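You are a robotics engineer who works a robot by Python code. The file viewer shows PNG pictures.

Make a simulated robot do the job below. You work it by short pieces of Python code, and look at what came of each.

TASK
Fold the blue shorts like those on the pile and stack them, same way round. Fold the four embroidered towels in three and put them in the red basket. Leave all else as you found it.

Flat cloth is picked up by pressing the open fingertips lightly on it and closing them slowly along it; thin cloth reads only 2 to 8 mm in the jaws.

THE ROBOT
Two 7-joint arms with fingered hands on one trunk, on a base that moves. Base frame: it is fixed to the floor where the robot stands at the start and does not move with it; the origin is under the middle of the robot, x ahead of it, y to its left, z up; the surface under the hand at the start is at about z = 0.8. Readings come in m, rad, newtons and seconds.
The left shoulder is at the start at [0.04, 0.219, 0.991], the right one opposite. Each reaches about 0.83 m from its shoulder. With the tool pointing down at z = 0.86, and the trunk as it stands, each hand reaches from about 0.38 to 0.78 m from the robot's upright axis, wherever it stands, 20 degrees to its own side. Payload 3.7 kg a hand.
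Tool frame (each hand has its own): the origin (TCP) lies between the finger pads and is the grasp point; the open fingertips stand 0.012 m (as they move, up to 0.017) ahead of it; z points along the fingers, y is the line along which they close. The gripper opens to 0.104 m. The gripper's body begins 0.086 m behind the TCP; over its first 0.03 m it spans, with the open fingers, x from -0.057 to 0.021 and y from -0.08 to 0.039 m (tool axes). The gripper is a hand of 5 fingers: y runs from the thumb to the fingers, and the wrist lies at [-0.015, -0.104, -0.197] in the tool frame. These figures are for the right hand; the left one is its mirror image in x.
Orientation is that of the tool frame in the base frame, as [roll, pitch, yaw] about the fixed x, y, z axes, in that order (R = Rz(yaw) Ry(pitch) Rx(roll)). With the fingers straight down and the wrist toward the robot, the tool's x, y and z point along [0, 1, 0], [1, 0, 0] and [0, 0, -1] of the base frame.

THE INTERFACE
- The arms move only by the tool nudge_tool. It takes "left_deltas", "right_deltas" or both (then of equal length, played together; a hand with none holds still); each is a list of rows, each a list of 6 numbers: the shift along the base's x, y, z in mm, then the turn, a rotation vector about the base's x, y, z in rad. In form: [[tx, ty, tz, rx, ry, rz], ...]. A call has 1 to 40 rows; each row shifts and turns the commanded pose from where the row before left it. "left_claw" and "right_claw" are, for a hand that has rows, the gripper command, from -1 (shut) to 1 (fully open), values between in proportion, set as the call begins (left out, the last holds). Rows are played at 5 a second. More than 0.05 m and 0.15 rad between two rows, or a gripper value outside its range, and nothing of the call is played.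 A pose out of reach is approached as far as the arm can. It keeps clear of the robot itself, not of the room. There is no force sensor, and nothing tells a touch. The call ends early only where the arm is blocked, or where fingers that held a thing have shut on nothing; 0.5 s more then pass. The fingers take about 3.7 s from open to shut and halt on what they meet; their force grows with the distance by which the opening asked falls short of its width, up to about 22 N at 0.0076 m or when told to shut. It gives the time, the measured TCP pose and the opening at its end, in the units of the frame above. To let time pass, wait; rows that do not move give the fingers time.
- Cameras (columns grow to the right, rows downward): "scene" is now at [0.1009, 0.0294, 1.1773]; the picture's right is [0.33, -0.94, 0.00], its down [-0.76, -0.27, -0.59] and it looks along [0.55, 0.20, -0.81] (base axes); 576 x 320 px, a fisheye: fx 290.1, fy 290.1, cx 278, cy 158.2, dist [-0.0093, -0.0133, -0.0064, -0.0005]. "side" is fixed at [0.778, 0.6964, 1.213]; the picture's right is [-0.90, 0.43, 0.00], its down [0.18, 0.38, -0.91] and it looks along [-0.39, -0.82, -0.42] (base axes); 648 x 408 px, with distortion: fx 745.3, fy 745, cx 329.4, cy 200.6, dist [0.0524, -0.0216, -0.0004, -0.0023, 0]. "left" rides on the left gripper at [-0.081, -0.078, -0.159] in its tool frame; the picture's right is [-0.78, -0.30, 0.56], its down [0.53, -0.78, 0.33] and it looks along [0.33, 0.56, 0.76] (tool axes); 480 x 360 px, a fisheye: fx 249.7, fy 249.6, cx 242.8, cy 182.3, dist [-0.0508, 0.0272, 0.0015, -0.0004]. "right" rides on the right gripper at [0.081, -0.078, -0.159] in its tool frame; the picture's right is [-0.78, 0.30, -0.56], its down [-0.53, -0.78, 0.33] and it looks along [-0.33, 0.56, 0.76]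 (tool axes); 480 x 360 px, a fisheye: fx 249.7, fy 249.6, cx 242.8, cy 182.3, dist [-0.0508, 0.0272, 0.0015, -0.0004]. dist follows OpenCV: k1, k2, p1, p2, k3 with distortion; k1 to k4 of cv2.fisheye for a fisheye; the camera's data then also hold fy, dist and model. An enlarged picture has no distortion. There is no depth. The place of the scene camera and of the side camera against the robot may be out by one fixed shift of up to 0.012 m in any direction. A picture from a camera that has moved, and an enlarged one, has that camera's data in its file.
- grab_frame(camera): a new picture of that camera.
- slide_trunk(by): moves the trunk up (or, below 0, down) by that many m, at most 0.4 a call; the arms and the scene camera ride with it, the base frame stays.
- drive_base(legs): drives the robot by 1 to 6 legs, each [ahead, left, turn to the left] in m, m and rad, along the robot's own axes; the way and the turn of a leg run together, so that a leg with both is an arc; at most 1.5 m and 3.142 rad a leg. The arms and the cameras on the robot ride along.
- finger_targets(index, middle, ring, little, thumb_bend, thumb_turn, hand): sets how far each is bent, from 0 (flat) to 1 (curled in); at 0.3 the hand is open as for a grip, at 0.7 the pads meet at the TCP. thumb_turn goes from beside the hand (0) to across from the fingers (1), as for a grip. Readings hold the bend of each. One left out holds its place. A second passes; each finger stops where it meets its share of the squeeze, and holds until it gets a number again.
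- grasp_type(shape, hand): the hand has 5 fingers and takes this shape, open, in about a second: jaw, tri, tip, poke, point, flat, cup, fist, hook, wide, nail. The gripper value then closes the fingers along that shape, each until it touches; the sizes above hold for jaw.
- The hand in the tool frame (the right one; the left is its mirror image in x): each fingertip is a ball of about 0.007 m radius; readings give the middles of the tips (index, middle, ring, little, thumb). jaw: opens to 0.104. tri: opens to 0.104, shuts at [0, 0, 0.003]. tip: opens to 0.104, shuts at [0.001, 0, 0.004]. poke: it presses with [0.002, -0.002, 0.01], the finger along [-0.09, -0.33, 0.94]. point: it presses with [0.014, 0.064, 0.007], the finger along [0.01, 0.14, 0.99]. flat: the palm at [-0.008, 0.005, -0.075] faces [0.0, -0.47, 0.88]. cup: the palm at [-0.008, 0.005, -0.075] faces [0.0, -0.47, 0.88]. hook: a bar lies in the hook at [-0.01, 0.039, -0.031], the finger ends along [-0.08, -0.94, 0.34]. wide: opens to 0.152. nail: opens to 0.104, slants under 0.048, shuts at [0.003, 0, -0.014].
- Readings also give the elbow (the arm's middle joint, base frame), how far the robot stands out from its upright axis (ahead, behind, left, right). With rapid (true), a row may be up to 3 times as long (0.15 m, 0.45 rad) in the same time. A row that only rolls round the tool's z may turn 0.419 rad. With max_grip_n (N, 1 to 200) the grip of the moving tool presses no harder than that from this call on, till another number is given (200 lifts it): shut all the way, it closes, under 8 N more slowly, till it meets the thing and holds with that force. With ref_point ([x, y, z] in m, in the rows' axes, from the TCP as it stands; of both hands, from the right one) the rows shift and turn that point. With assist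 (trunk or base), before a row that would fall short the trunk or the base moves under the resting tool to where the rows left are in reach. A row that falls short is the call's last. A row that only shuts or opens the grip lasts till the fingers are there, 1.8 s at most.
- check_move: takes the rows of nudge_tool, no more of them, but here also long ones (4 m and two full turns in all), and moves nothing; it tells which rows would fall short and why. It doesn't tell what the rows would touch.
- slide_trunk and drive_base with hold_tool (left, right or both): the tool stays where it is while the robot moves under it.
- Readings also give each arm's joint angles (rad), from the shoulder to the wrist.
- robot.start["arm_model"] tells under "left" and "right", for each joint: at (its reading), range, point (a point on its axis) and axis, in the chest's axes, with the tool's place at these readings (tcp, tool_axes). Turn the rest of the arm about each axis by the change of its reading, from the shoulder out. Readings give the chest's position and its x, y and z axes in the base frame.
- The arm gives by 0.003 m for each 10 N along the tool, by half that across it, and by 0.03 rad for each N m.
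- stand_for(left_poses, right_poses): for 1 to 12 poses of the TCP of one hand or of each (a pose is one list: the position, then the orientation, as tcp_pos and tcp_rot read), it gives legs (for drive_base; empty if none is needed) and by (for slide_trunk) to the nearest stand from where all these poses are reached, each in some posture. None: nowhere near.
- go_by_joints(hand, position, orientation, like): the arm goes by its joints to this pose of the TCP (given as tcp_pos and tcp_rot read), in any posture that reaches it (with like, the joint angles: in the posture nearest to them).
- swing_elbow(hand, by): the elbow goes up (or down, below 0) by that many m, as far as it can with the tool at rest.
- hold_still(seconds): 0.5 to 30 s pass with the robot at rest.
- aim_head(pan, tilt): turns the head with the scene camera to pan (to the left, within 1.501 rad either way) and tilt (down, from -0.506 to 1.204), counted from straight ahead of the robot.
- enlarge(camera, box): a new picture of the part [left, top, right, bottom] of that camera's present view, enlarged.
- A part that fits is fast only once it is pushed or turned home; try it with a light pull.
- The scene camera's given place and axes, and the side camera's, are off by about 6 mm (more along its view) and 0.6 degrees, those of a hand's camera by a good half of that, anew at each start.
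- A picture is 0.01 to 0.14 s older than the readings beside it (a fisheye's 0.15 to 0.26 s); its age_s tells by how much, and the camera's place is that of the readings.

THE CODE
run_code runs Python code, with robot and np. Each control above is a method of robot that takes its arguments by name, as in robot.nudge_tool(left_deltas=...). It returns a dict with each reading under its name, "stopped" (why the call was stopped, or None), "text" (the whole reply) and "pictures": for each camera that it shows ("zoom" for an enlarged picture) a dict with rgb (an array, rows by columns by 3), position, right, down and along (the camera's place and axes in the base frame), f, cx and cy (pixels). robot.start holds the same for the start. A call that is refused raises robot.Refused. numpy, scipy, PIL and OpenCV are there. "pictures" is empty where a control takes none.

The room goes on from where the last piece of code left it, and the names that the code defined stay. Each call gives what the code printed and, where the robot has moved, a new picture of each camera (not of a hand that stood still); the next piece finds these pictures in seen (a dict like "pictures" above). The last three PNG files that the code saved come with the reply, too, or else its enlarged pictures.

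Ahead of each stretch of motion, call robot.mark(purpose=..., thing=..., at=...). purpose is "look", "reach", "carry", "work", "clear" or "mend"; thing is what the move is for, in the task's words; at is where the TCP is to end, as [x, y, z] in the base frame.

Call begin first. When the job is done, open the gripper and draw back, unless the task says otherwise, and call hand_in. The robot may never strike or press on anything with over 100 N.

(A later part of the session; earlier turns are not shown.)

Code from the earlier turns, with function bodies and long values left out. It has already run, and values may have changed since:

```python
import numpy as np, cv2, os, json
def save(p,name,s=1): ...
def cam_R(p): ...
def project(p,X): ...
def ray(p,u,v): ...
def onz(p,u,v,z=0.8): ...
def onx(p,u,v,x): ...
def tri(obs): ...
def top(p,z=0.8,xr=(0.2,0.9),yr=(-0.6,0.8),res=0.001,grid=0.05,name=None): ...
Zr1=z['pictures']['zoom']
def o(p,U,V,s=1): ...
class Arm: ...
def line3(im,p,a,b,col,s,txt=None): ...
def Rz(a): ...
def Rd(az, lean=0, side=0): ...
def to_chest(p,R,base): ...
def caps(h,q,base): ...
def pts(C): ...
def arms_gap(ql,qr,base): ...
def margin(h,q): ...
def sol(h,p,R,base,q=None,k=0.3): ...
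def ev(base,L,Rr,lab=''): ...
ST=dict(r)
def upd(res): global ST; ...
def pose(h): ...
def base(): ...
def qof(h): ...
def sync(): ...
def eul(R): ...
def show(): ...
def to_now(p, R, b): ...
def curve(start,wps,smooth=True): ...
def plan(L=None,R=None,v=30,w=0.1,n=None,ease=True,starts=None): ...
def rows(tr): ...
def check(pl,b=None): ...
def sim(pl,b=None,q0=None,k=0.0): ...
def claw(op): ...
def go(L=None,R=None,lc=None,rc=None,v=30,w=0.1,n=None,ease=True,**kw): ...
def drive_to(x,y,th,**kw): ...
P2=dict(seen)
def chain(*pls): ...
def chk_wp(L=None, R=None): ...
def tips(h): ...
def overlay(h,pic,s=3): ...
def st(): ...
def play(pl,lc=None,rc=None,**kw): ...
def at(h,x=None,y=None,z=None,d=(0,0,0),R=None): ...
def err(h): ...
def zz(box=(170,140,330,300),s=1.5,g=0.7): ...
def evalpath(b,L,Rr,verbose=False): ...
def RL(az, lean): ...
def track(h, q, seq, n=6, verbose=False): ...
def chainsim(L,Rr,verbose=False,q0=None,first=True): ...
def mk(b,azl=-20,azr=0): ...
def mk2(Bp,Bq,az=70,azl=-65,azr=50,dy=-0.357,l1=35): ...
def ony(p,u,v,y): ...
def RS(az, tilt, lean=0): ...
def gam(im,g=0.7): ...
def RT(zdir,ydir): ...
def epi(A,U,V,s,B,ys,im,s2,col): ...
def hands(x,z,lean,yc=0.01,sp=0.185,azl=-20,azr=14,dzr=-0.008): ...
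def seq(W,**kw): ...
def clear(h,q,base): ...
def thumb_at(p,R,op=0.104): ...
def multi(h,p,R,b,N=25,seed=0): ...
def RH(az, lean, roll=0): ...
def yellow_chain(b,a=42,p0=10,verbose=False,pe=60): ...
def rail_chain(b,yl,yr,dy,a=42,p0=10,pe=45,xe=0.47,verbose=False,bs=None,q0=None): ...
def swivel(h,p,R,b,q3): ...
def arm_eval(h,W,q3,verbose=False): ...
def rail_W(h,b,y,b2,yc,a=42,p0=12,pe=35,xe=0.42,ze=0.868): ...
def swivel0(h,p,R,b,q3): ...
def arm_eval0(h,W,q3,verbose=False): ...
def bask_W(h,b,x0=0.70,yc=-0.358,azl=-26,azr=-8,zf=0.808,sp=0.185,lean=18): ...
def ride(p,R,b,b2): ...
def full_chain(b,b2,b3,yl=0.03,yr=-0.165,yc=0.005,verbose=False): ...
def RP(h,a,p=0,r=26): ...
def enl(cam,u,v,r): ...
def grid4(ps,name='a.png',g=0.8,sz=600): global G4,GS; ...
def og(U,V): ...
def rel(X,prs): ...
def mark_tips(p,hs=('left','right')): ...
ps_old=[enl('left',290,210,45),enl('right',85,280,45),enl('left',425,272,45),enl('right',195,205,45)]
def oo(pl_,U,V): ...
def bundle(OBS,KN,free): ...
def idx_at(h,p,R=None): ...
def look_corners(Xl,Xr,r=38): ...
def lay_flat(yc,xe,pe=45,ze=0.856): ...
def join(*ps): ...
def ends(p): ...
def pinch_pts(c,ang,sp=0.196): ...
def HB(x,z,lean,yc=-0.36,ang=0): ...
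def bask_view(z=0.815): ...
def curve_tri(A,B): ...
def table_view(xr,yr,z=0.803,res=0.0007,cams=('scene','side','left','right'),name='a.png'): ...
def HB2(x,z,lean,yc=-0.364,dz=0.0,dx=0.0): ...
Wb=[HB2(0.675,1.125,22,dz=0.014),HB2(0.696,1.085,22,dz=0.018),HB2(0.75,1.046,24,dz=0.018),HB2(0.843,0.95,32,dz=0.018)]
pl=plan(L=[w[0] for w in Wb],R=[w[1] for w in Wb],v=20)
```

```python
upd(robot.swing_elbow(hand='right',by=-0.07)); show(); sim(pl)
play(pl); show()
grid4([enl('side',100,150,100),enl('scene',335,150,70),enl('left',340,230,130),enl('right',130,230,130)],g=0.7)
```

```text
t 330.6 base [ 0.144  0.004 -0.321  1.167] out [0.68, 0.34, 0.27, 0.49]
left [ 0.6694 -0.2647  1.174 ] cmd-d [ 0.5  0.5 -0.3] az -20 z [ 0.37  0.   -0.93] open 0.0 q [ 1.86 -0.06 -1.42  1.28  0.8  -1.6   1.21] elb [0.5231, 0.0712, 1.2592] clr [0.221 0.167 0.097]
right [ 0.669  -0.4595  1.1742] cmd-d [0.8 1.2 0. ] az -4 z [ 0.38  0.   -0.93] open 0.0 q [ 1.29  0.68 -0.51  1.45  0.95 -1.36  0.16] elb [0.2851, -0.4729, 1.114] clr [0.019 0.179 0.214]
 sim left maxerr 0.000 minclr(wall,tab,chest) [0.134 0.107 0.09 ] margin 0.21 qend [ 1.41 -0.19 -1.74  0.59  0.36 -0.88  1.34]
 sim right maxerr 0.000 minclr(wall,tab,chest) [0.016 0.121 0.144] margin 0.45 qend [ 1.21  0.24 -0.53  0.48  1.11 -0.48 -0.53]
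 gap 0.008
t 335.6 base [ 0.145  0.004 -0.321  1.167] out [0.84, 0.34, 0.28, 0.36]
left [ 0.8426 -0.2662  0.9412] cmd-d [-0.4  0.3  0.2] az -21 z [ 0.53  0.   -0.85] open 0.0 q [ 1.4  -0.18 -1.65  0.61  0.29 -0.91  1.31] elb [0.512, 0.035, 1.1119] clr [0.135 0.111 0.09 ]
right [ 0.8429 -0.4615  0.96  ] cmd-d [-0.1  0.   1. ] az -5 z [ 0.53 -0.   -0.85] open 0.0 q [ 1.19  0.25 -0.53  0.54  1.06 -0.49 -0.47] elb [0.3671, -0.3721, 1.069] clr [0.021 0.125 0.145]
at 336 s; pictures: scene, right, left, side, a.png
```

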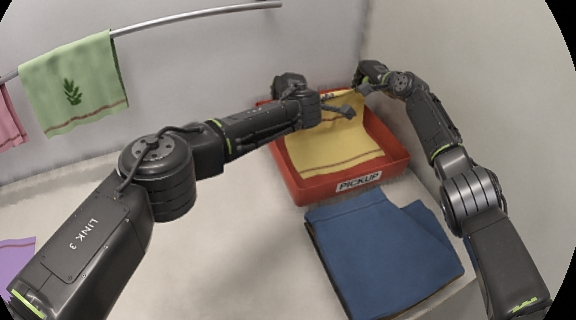

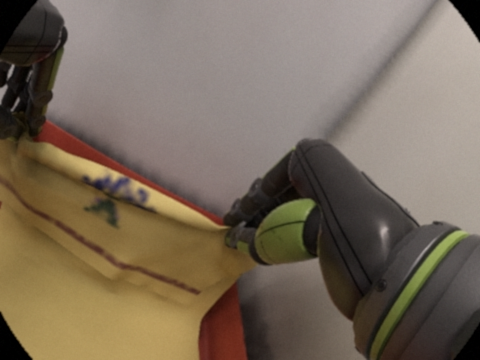

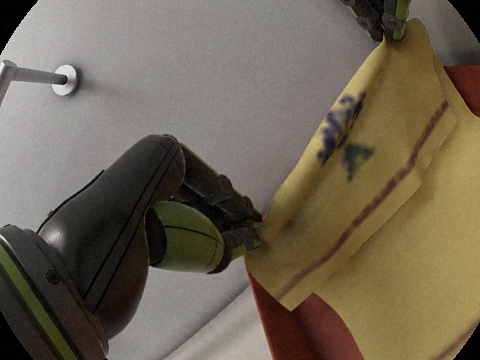

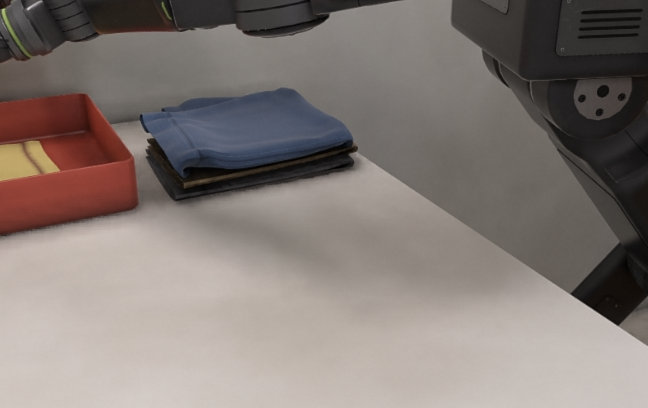

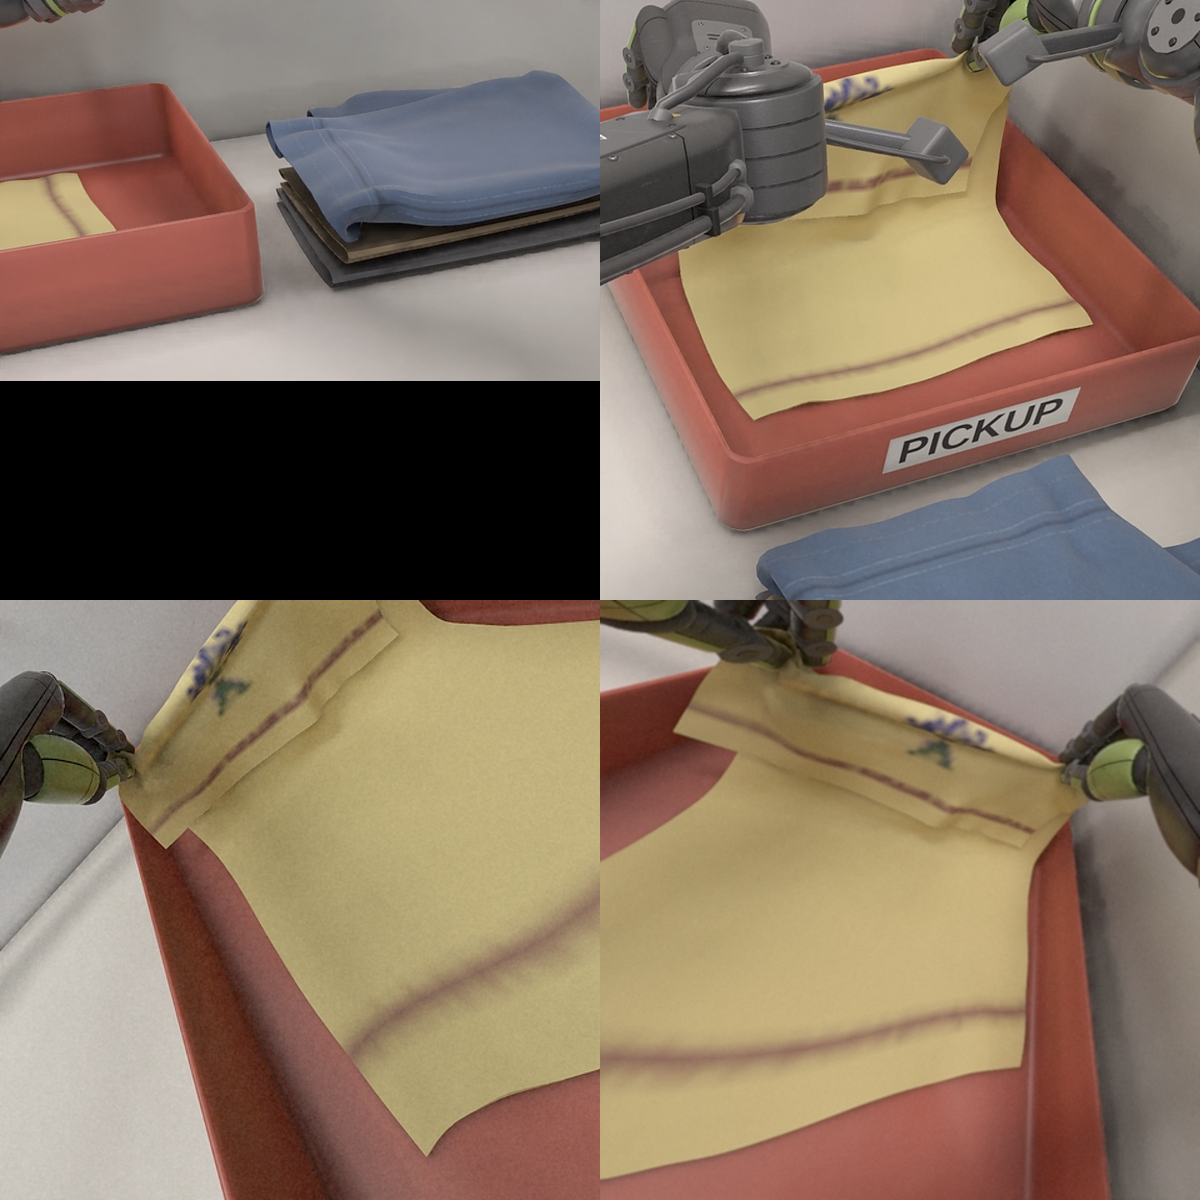

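```python
for n,uv in [('L left cam',(428,1157)),('L scene',(753,421)),('mid left cam',(590,1072)),('R right cam',(1021,1066)),('mid right cam',(700,1160)),('R scene',(1092,324)),('mid scene',(930,378)),('L edge far',(240,890)),('R edge far',(1029,900))]: print(n,np.round(onz(*og(*uv),0.805),3))
print('A L',tri([og(166,850),og(673,731)])); print('A R',tri([og(399,632),og(1022,848),og(966,191)])); print('A mid',tri([og(318,722),og(945,828),og(872,211)]))
```

```text
L left cam [ 0.686 -0.256  0.805]
L scene [ 0.696 -0.247  0.805]
mid left cam [ 0.686 -0.322  0.805]
R right cam [ 0.712 -0.517  0.805]
mid right cam [ 0.699 -0.371  0.805]
R scene [ 0.704 -0.51   0.805]
mid scene [ 0.694 -0.375  0.805]
L edge far [ 0.791 -0.251  0.805]
R edge far [ 0.81  -0.514  0.805]
A L (array([ 0.8646, -0.2022,  0.8119]), [0.0026, 0.0026])
A R (array([ 0.8331, -0.4806,  0.8408]), [0.0078, 0.0049, 0.0066])
A mid (array([ 0.8413, -0.4027,  0.8267]), [0.0067, 0.0033, 0.0035])
at 336 s; pictures: none, as the robot has not moved
```

```python
AZL,AZR=-21,-8
Wb2=[HB2(0.838,0.922,31,-0.372,dz=0.010),HB2(0.805,0.895,28,-0.375,dz=0.008),HB2(0.755,0.853,22,-0.376,dz=0.003,dx=0.003),HB2(0.714,0.8205,13,-0.376,dz=-0.0015,dx=0.005)]
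pl=plan(L=[w[0] for w in Wb2],R=[w[1] for w in Wb2],v=17); sim(pl); print(check(pl)); play(pl); show()
grid4([enl('side',70,160,70),enl('scene',340,150,55),enl('left',310,170,130),enl('right',150,180,130)],g=0.65)
```

```text
sim left maxerr 0.000 minclr(wall,tab,chest) [0.134 0.011 0.082] margin 0.17 qend [ 1.23 -0.13 -1.63  0.89  0.43 -1.07  1.32]
 sim right maxerr 0.000 minclr(wall,tab,chest) [0.012 0.008 0.14 ] margin 0.39 qend [ 0.82  0.49 -0.59  1.03  0.78 -0.76 -0.01]
 gap 0.010
every row is in reach
t 339.9 base [ 0.144  0.005 -0.321  1.166] out [0.73, 0.34, 0.28, 0.44]
left [ 0.7158 -0.2776  0.8234] cmd-d [-0.7  0.9  2.1] az -21 z [ 0.23 -0.   -0.97] open 0.0 q [ 1.21 -0.13 -1.58  0.91  0.39 -1.09  1.3 ] elb [0.5061, 0.0541, 1.057] clr [0.212 0.017 0.084]
right [ 0.7116 -0.4723  0.8206] cmd-d [0.1 1.2 0.9] az -8 z [ 0.23 -0.   -0.97] open 0.0 q [ 0.82  0.5  -0.6   1.04  0.78 -0.76  0.01] elb [0.2727, -0.4167, 0.986] clr [0.013 0.011 0.166]
at 340 s; pictures: scene, right, left, side, a.png
```

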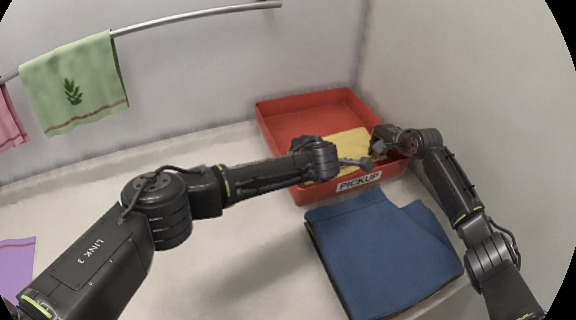

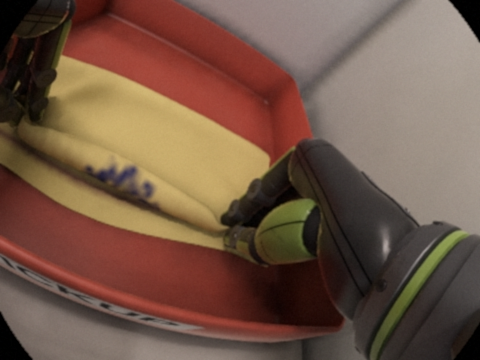

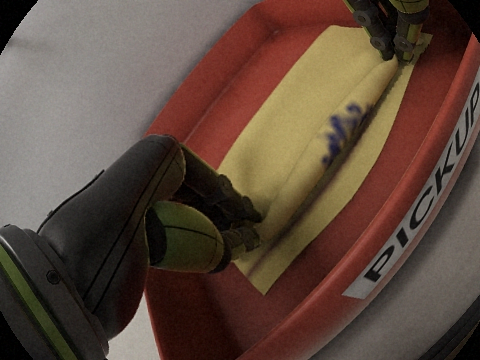

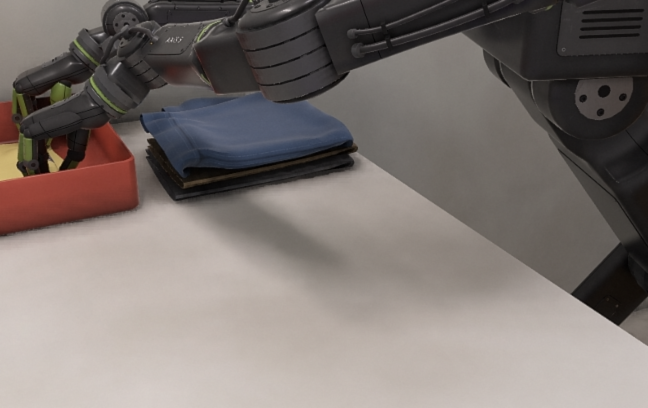

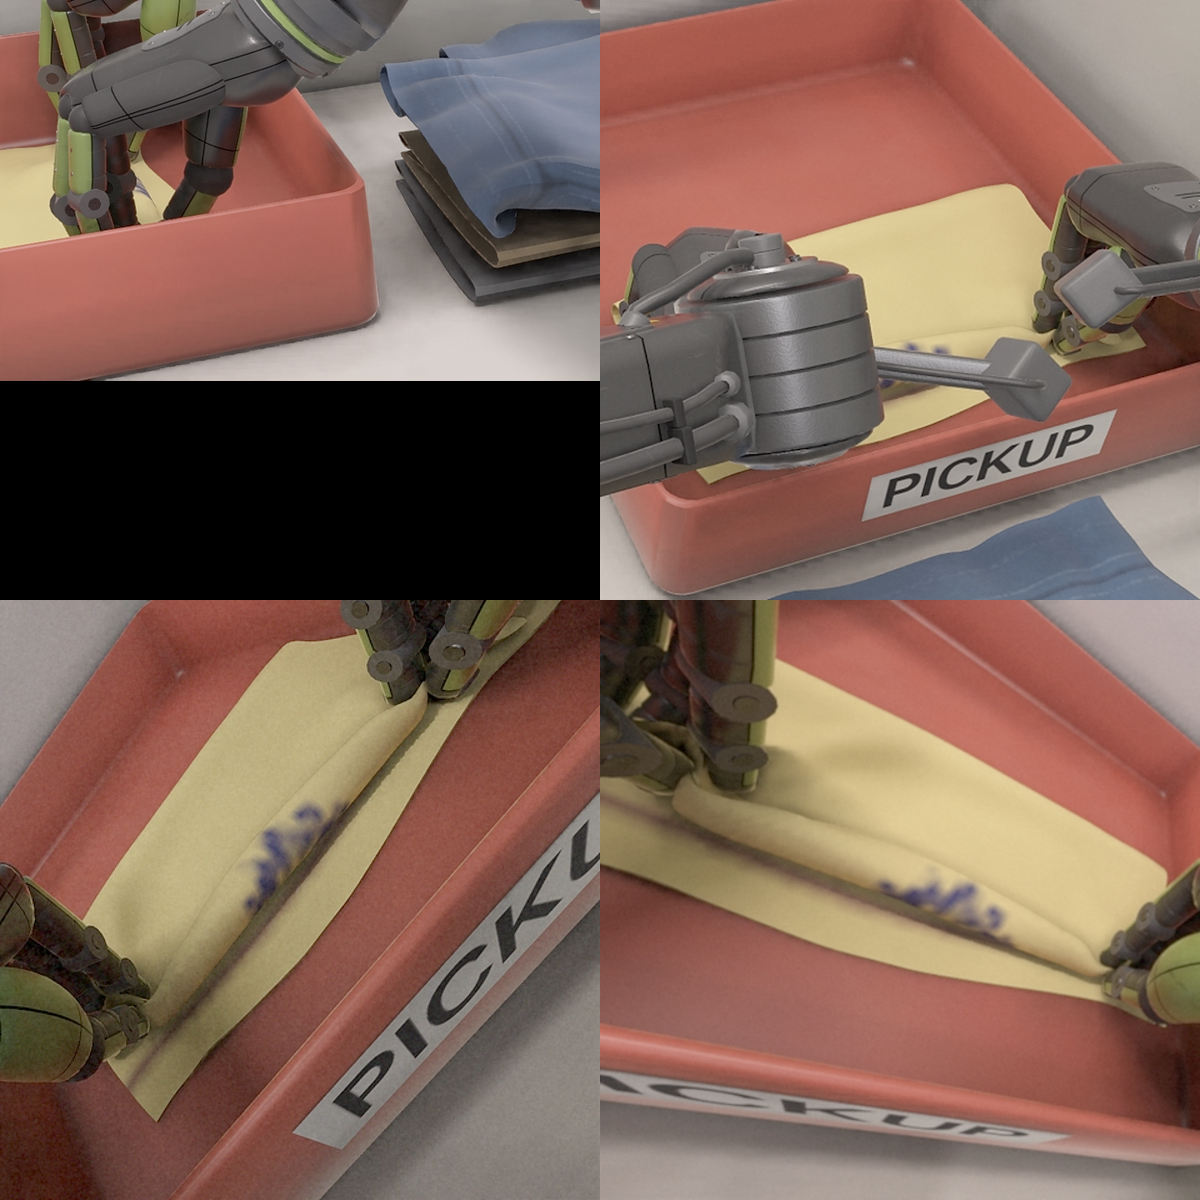

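```python
for n,uv,z in [('B L',(160,1120),0.805),('B mid',(350,900),0.805),('B mid r',(900,968),0.805),('B R',(1144,344),0.805),('F2 R',(1018,184),0.811),('F2 mid',(850,225),0.811),('F2 L',(785,662),0.811),('F1 mid',(285,880),0.812)]: print(n,np.round(onz(*og(*uv),z),3))
Wb3=[HB2(0.712,0.826,11,-0.376,dz=-0.002,dx=0.005),HB2(0.700,0.8245,5,-0.376,dz=-0.002,dx=0.002)]
p0=plan(L=[w[0] for w in Wb3],R=[w[1] for w in Wb3],n=4); sim(p0); play(p0)
robot.mark(purpose='clear',thing='yellow towel',at=[0.69,-0.19,0.98])
p1=plan(L=[at('left',d=(-0.003,0,0.001))],R=[at('right',d=(-0.002,0,0.001))],n=5,ease=False)
p2=plan(L=[at('left',d=(-0.004,0.0,0.03)),at('left',d=(-0.004,0.02,0.08)),at('left',d=(-0.01,0.10,0.165),R=RL(-14,25))],R=[at('right',d=(-0.003,0.0,0.03)),at('right',d=(-0.004,0.008,0.08)),at('right',d=(-0.01,0.05,0.165),R=RL(-4,25))],v=24,starts=ends(p1))
pl=join(p1,p2); sim(pl); play(pl,lc=0.036,rc=0.036); show()
bask_view()
```

```text
B L [ 0.671 -0.253  0.805]
B mid [ 0.673 -0.38   0.805]
B mid r [ 0.68  -0.372  0.805]
B R [ 0.691 -0.51   0.805]
F2 R [ 0.83  -0.513  0.811]
F2 mid [ 0.827 -0.398  0.811]
F2 L [ 0.814 -0.254  0.811]
F1 mid [ 0.7   -0.374  0.812]
 sim left maxerr 0.000 minclr(wall,tab,chest) [0.212 0.011 0.082] margin 0.27 qend [ 1.22 -0.13 -1.51  0.88  0.55 -1.1   1.18]
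 sim right maxerr 0.000 minclr(wall,tab,chest) [0.012 0.008 0.164] margin 0.89 qend [ 0.89  0.49 -0.63  1.    0.78 -0.92  0.01]
 gap 0.010
 sim left maxerr 0.000 minclr(wall,tab,chest) [0.212 0.022 0.085] margin 0.28 qend [ 1.41  0.23 -1.51  1.69  0.35 -1.62  1.44]
 sim right maxerr 0.000 minclr(wall,tab,chest) [0.011 0.019 0.166] margin 0.89 qend [ 0.82  0.65 -0.51  1.59  0.72 -0.97  0.24]
 gap 0.012
t 346.2 base [ 0.144  0.005 -0.321  1.166] out [0.7, 0.34, 0.32, 0.48]
left [ 0.6905 -0.1777  0.9908] cmd-d [-0.5  0.8  0.3] az -15 z [ 0.42  0.   -0.91] open 0.0378 q [ 1.45  0.23 -1.54  1.7   0.38 -1.62  1.47] elb [0.5601, 0.1538, 1.129] clr [0.279 0.164 0.144]
right [ 0.6885 -0.4233  0.9892] cmd-d [-0.5  0.2  0.7] az -4 z [ 0.42  0.   -0.91] open 0.0353 q [ 0.81  0.65 -0.49  1.6   0.72 -0.98  0.24] elb [0.2409, -0.4499, 1.0013] clr [0.052 0.075 0.194]
at 346 s; pictures: scene, right, left, side, a.png
```

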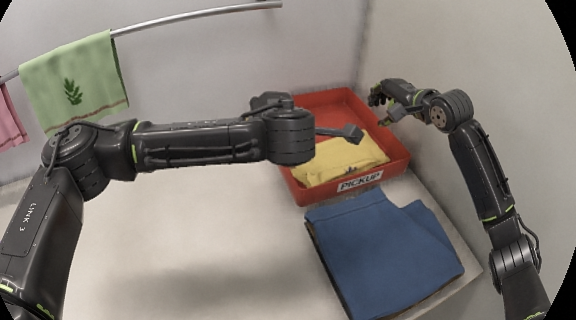

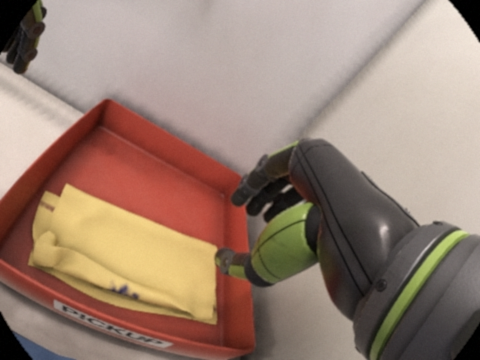

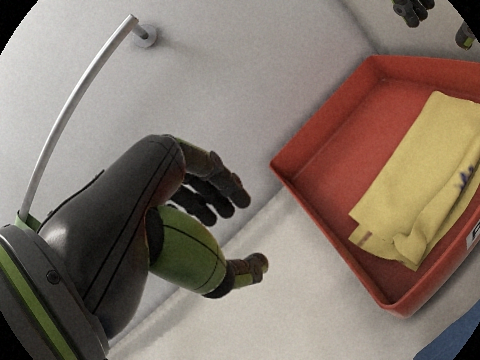

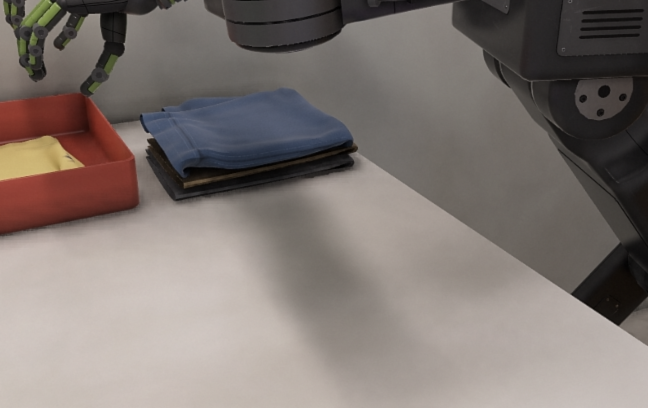

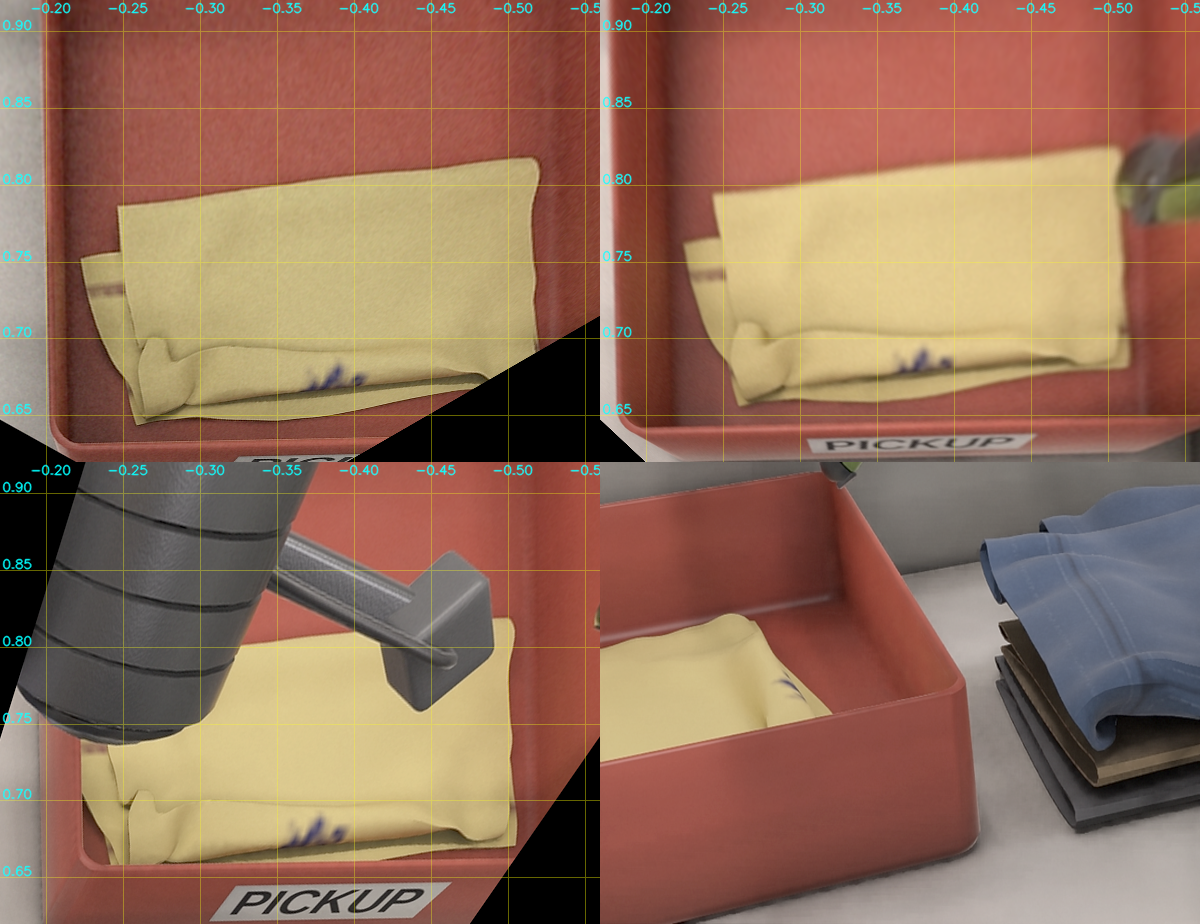

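```python
bg=(0.06,0.30,-0.03,base()[3])
s,_=chainsim([ride(*pose('left'),base(),bg)],[ride(*pose('right'),base(),bg)]); print(s)
robot.mark(purpose='reach',thing='green towel',at=[0.84,0.365,1.04])
drive_to(*bg[:3]); upd(robot.aim_head(pan=0.0,tilt=0.62)); show()
```

```text
[0.    0.229 0.188 0.144 0.372 0.    0.107 0.065 0.194 0.884 0.047]
t 350.0 base [ 0.061  0.297 -0.032  1.167] out [0.7, 0.34, 0.33, 0.48]
left [0.6374 0.2773 0.9907] cmd-d [ 0.  -0.3 -0.2] az 1 z [ 0.41  0.12 -0.91] open 0.0378 q [ 1.44  0.23 -1.54  1.7   0.37 -1.62  1.47] elb [0.4169, 0.5589, 1.1279] clr [0.234 0.233 0.144]
right [0.7053 0.0411 0.9889] cmd-d [ 0.  -0.4  0. ] az 12 z [ 0.4   0.12 -0.91] open 0.0353 q [ 0.81  0.64 -0.5   1.6   0.72 -0.98  0.23] elb [0.2849, -0.1121, 1.0019] clr [0.263 0.094 0.194]
at 350 s; pictures: scene, right, left, side
```

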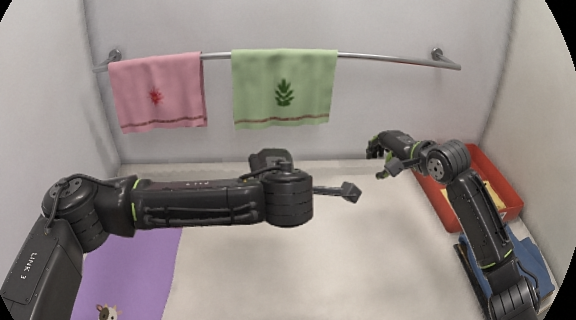

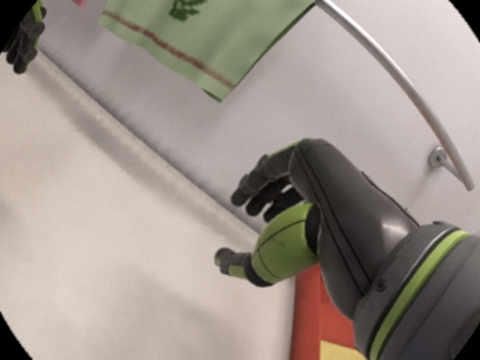

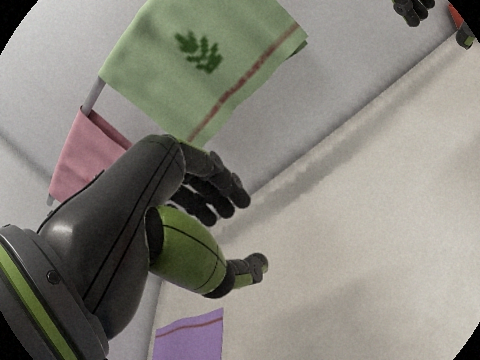

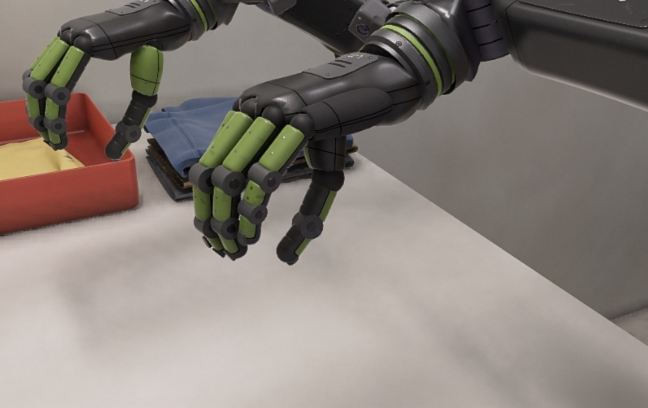

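```python
grid4([enl('scene',283,90,58),enl('left',250,85,75),enl('right',160,60,72),enl('scene',160,92,55)],g=0.8)
```

```text
at 350 s; pictures: a.png
```

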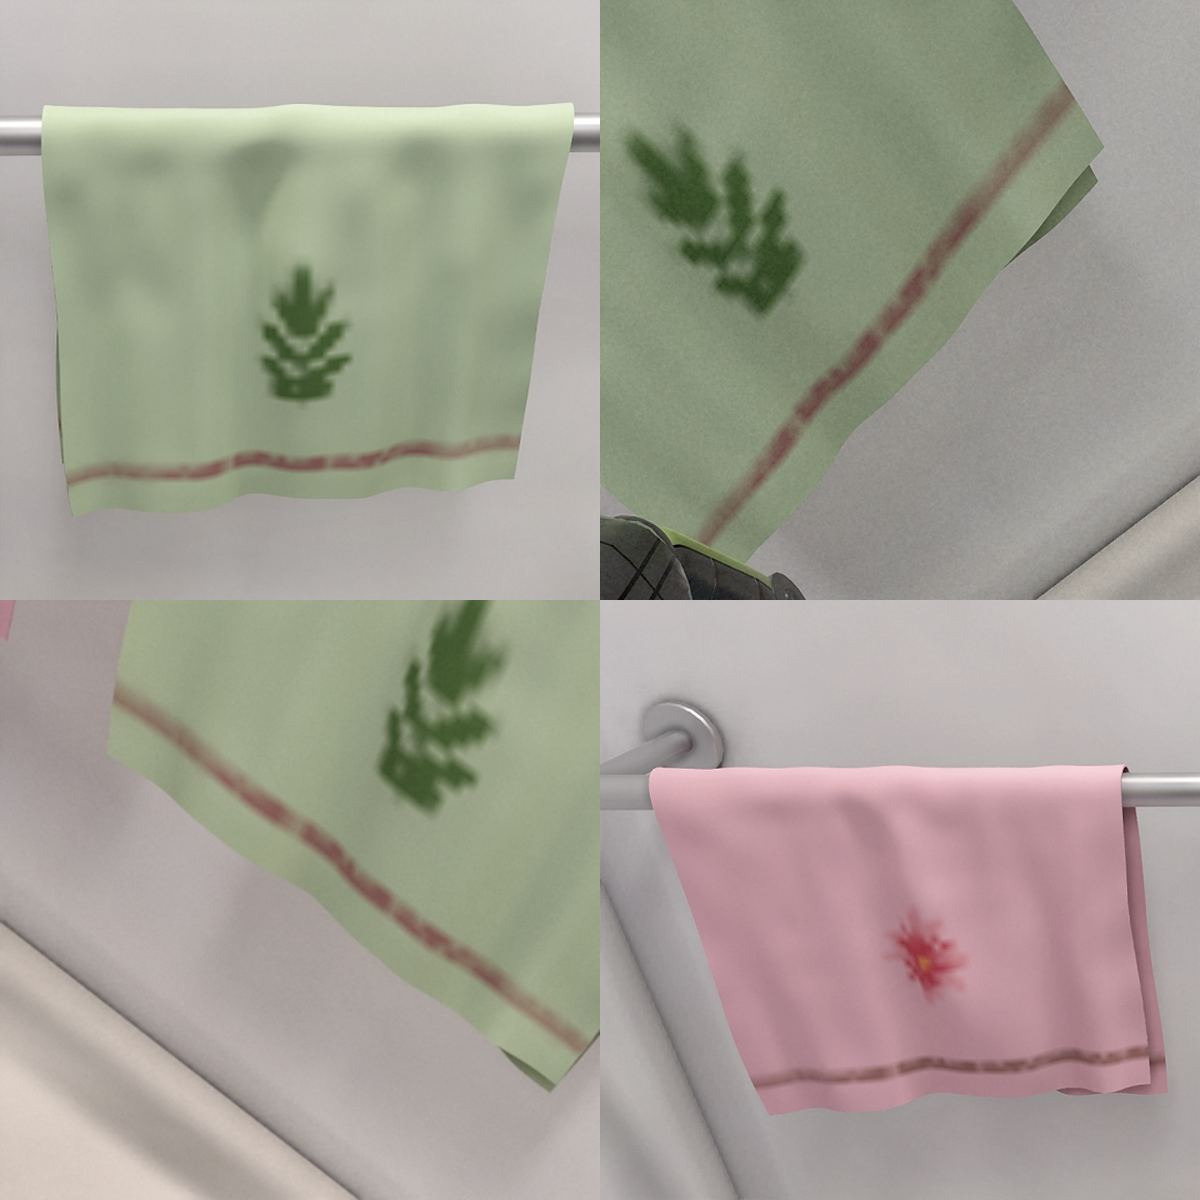

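```python
GG=list(G4)
gBL,e=tri([og(75,517),og(107,752),o(Zr1,711,746,2)]); print('BL',np.round(gBL,4),e)
gBR,e=tri([og(514,479),og(1104,147),og(557,1084)]); print('BR',np.round(gBR,4),e)
print('BR w old right cam',tri([og(514,479),og(1104,147),og(557,1084),oo(ps_old,757,385)]))
print('BRback',rel(gBR,[(og(1104,147),og(1098,181)),(og(557,1084),og(553,1092)),(oo(ps_old,757,385),oo(ps_old,820,350))]))
print('stripe gap',tri([og(225,464),og(797,423),og(298,828)]),tri([og(330,462),og(880,332),og(388,905)]))
print('back-left corner ray z at x+.025',np.round(onx(*og(64,463),gBL[0]+0.025),3))
print('pink BL',tri([og(771,1116),o(P2['scene'],208,376,2)]), np.round(onx(*og(771,1116),0.856),3),'pink BR',tri([og(1150,1084),o(Zr1,589,708,2)]))
```

```text
BL [0.8588 0.3865 0.9953] [0.0029, 0.0044, 0.0069]
BR [0.851  0.131  1.0193] [0.0068, 0.0069, 0.0023]
BR w old right cam (array([0.8593, 0.1301, 1.0163]), [0.0064, 0.008, 0.0021, 0.0014])
BRback (array([ 0.0254,  0.0049, -0.0123]), array([-0.6, -1.7, -1.6, -0.8,  0.9,  0.7]))
stripe gap (array([0.8653, 0.2946, 1.0265]), [0.005, 0.0064, 0.0022]) (array([0.853 , 0.2363, 1.0309]), [0.0043, 0.0065, 0.003])
back-left corner ray z at x+.025 [0.884 0.391 1.015]
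pink BL (array([0.802 , 0.6868, 1.0303]), [0.0009, 0.0009]) [0.856 0.722 0.999] pink BR (array([0.8372, 0.4661, 1.0276]), [0.0004, 0.0004])
at 350 s; pictures: none, as the robot has not moved
```

```python
L1=idx_at('left',[0.860,0.388+0.018,1.045],RP('left',42)); R1=idx_at('right',[0.865,0.130-0.018,1.058],RP('right',42))
print(np.round(L1[0],3),np.round(R1[0],3))
pl=plan(L=[([0.70,0.37,1.03],RP('left',36,10,55)),(L1[0]+[-0.07,0.015,0.004],L1[1]),L1],R=[([0.73,0.07,1.03],RP('right',36,10,55)),(R1[0]+[-0.07,-0.015,0.004],R1[1]),R1],v=28,w=0.12)
sim(pl); print(len(pl['left'][0]),check(pl)); play(pl,lc=0.036,rc=0.036); show()
ps=look_corners([0.855,0.397,1.035],[0.858,0.122,1.045])
```

```text
[0.84  0.394 1.033] [0.846 0.123 1.045]
 sim left maxerr 0.000 minclr(wall,tab,chest) [0.104 0.124 0.145] margin 0.37 qend [ 1.14  0.42 -1.2   1.13 -0.36 -0.59  2.64]
 sim right maxerr 0.000 minclr(wall,tab,chest) [0.139 0.062 0.073] margin 0.45 qend [ 0.87  0.05 -0.13  1.05  0.19 -0.37  1.07]
 gap 0.048
17 every row is in reach
t 354.3 base [ 0.062  0.298 -0.032  1.166] out [0.83, 0.34, 0.41, 0.31]
left [0.8412 0.3941 1.0335] cmd-d [ 0.8 -0.2  0.4] az 45 z [ 0.74 -0.6  -0.29] open 0.0378 q [ 1.14  0.42 -1.17  1.15 -0.36 -0.6   2.6 ] elb [0.381, 0.6191, 1.0489] clr [0.145 0.12  0.161]
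right [0.8463 0.124  1.0454] cmd-d [0.6 0.6 0.2] az -45 z [ 0.74  0.6  -0.3 ] open 0.0353 q [ 0.88  0.13 -0.26  1.06  0.13 -0.37  1.28] elb [0.345, 0.034, 0.981] clr [0.139 0.107 0.101]
at 354 s; pictures: scene, right, left, side, a.png
```

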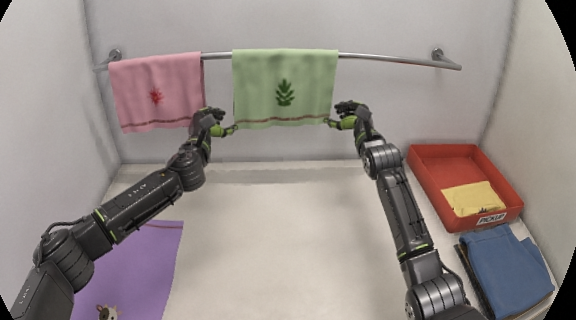

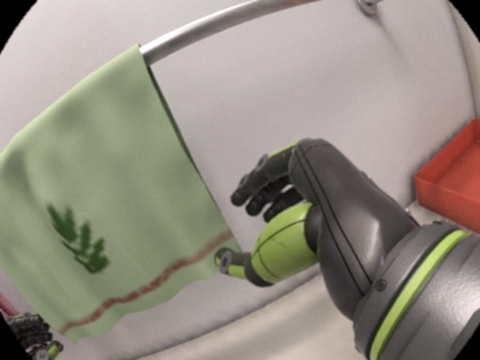

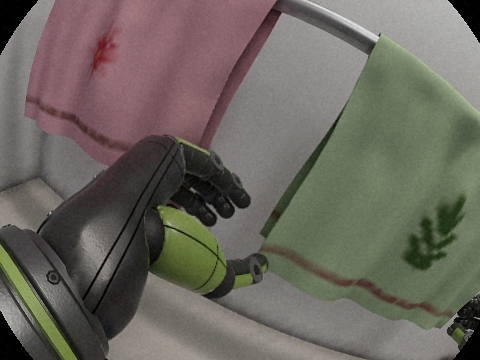

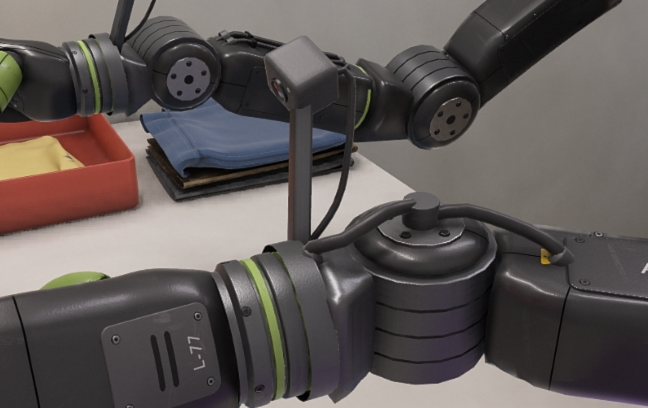

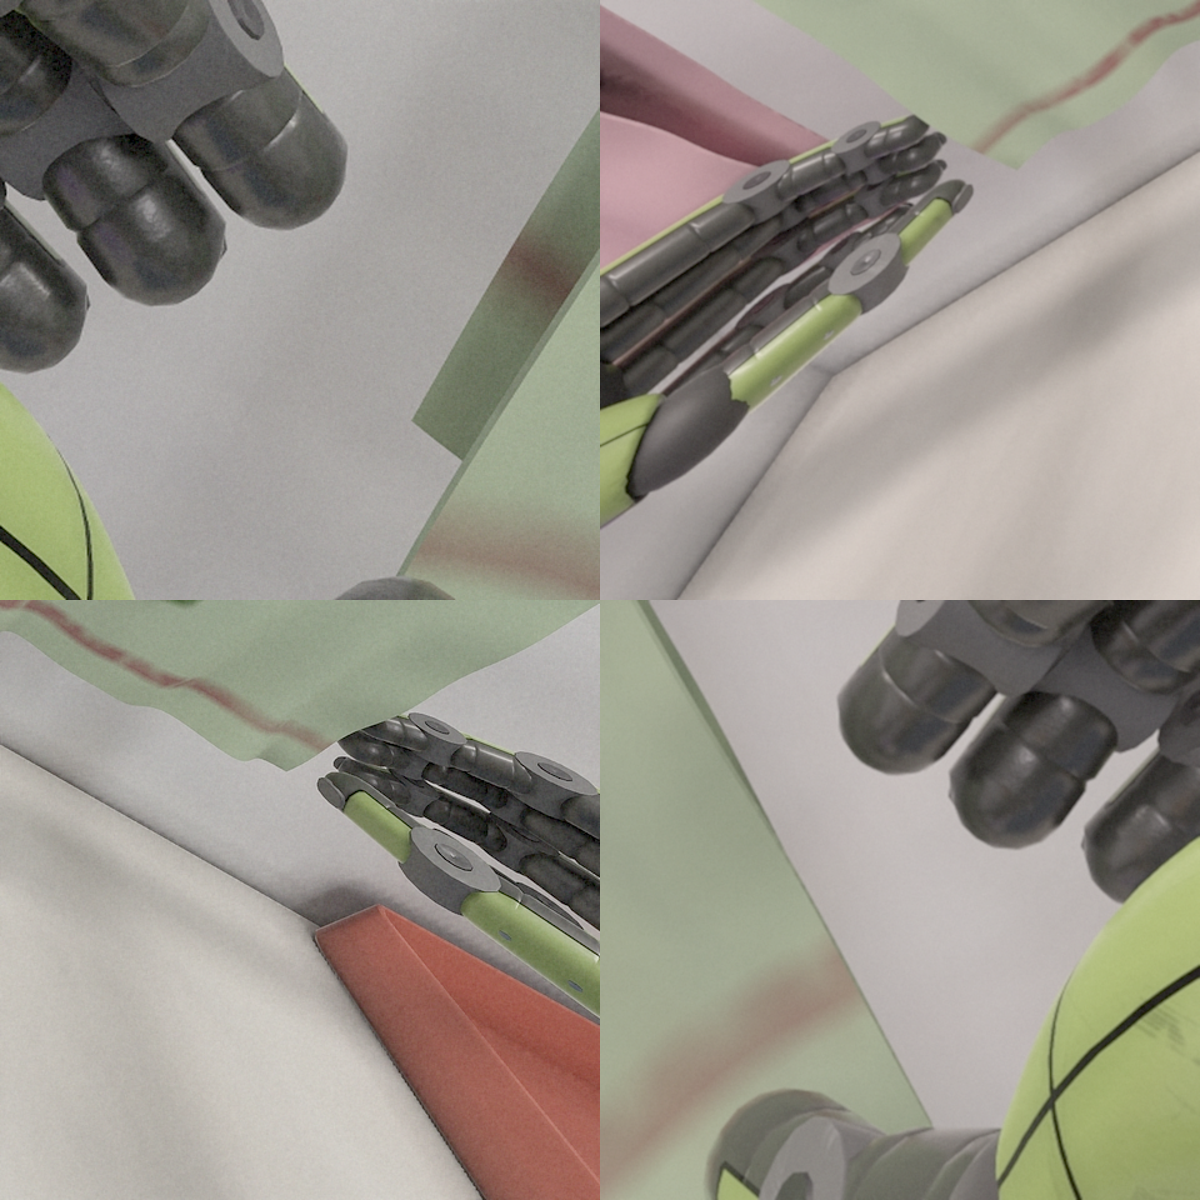

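```python
Q={}
for n,a,b in [('Lstripe',(420,548),(978,149)),('Lmid nail',(224,243),(944,138)),('Lring nail',(88,300),(942,163)),('Rstripe',(327,745),(848,975)),('Rring nail',(336,763),(1083,850)),('Rmid nail',(338,741),(950,795))]:
    X,e=tri([og(*a),og(*b)]); Q[n]=X; print(n,np.round(X,4),e)
print('L back rel',rel(Q['Lstripe'],[(og(420,548),og(517,250)),(o(GG[0],68,481,600/576),o(GG[0],60,428,600/576))]))
```

```text
Lstripe [0.8498 0.3732 1.021 ] [0.0027, 0.0027]
Lmid nail [0.8713 0.4078 1.027 ] [0.0003, 0.0003]
Lring nail [0.8696 0.4189 1.0137] [0.0008, 0.0008]
Rstripe [0.8441 0.1306 1.0478] [0.0, 0.0001]
Rring nail [0.8558 0.1029 1.0381] [0.002, 0.002]
Rmid nail [0.8562 0.1127 1.0505] [0.0029, 0.0029]
L back rel (array([0.0188, 0.0046, 0.0254]), array([-0.5,  2.5, -0.8, -2.3]))
at 354 s; pictures: none, as the robot has not moved
```

```python
go(L=[at('left',d=(-0.007,-0.018,0.001)),at('left',d=(-0.006,-0.053,0.001))],R=[at('right',d=(0.0,0.012,0.0)),at('right',d=(0.0005,0.037,0.0))],n=6); show()
ps=look_corners([0.85,0.365,1.03],[0.855,0.14,1.045],r=50)
```

```text
t 356.1 base [ 0.062  0.298 -0.032  1.166] out [0.82, 0.34, 0.38, 0.28]
left [0.8348 0.3417 1.0341] cmd-d [0.4 0.4 0. ] az 45 z [ 0.74 -0.6  -0.3 ] open 0.0378 q [ 1.14  0.31 -1.18  1.13 -0.37 -0.69  2.59] elb [0.39, 0.5861, 1.0461] clr [0.151 0.122 0.144]
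right [0.8463 0.1611 1.0453] cmd-d [0.1 0.7 0.1] az -45 z [ 0.74  0.6  -0.3 ] open 0.0353 q [ 0.88  0.02 -0.21  1.06 -0.   -0.38  1.29] elb [0.3459, 0.0668, 0.979] clr [0.139 0.106 0.082]
at 357 s; pictures: scene, right, left, side, a.png
```

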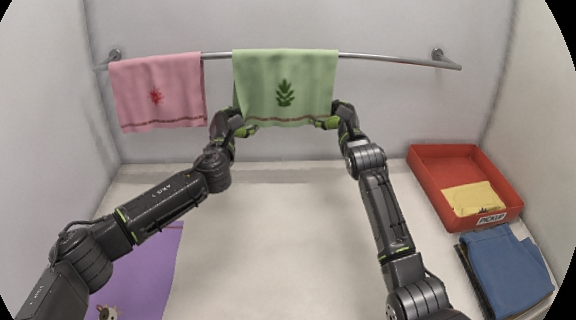

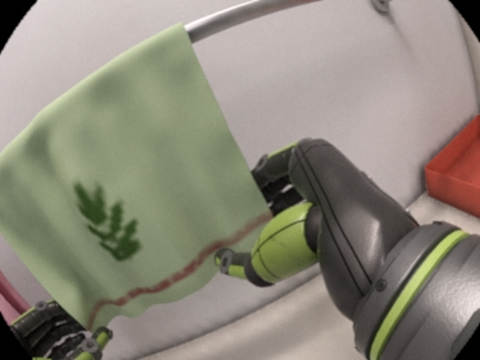

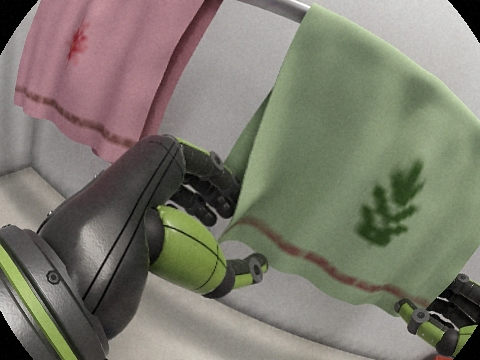

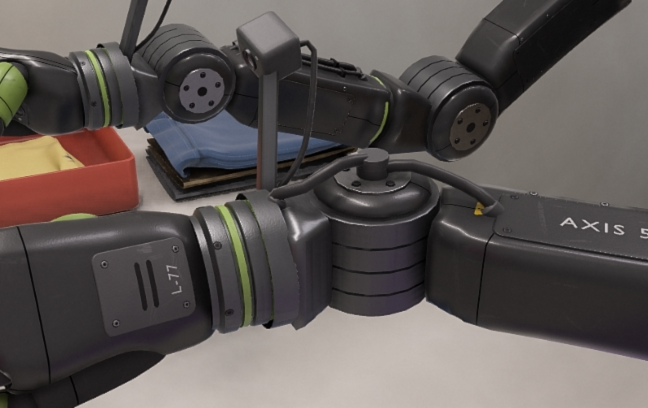

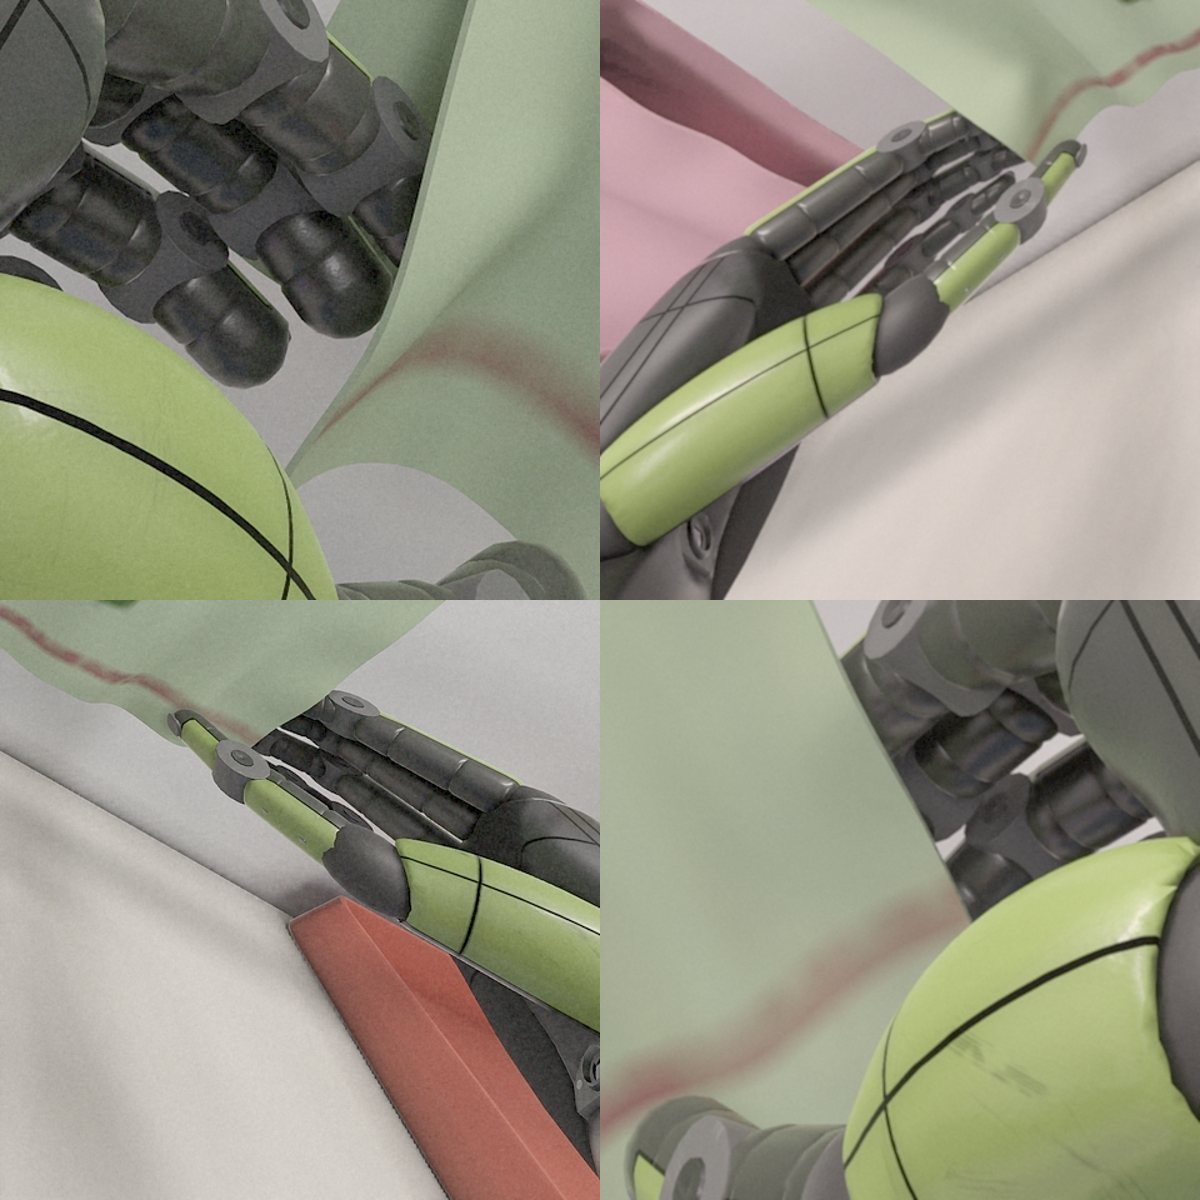

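```python
go(L=[at('left',d=(0.009,-0.001,-0.001))],R=[at('right',d=(0.002,0,0))],lc=0,rc=0,n=7,ease=False)
robot.mark(purpose='carry',thing='green towel',at=[0.40,0.2,0.85])
go(L=[at('left',d=(-0.055,0.002,0.016))],R=[at('right',d=(-0.06,0.002,0.008))],n=5); show()
ps=look_corners([0.81,0.36,1.05],[0.81,0.14,1.055],r=80)
```

```text
t 360.8 base [ 0.061  0.298 -0.032  1.167] out [0.75, 0.34, 0.41, 0.3]
left [0.7892 0.3413 1.0502] cmd-d [ 0.8 -1.   1.1] az 45 z [ 0.74 -0.6  -0.29] open 0.0 q [ 1.13  0.42 -1.21  1.41 -0.3  -0.86  2.54] elb [0.3801, 0.6199, 1.046] clr [0.171 0.135 0.161]
right [0.7883 0.1628 1.0531] cmd-d [ 0.1  0.4 -0.1] az -45 z [ 0.74  0.6  -0.3 ] open 0.0 q [ 0.71  0.08 -0.26  1.42 -0.04 -0.57  1.38] elb [0.3101, 0.0491, 0.939] clr [0.198 0.079 0.073]
at 361 s; pictures: scene, right, left, side, a.png
```

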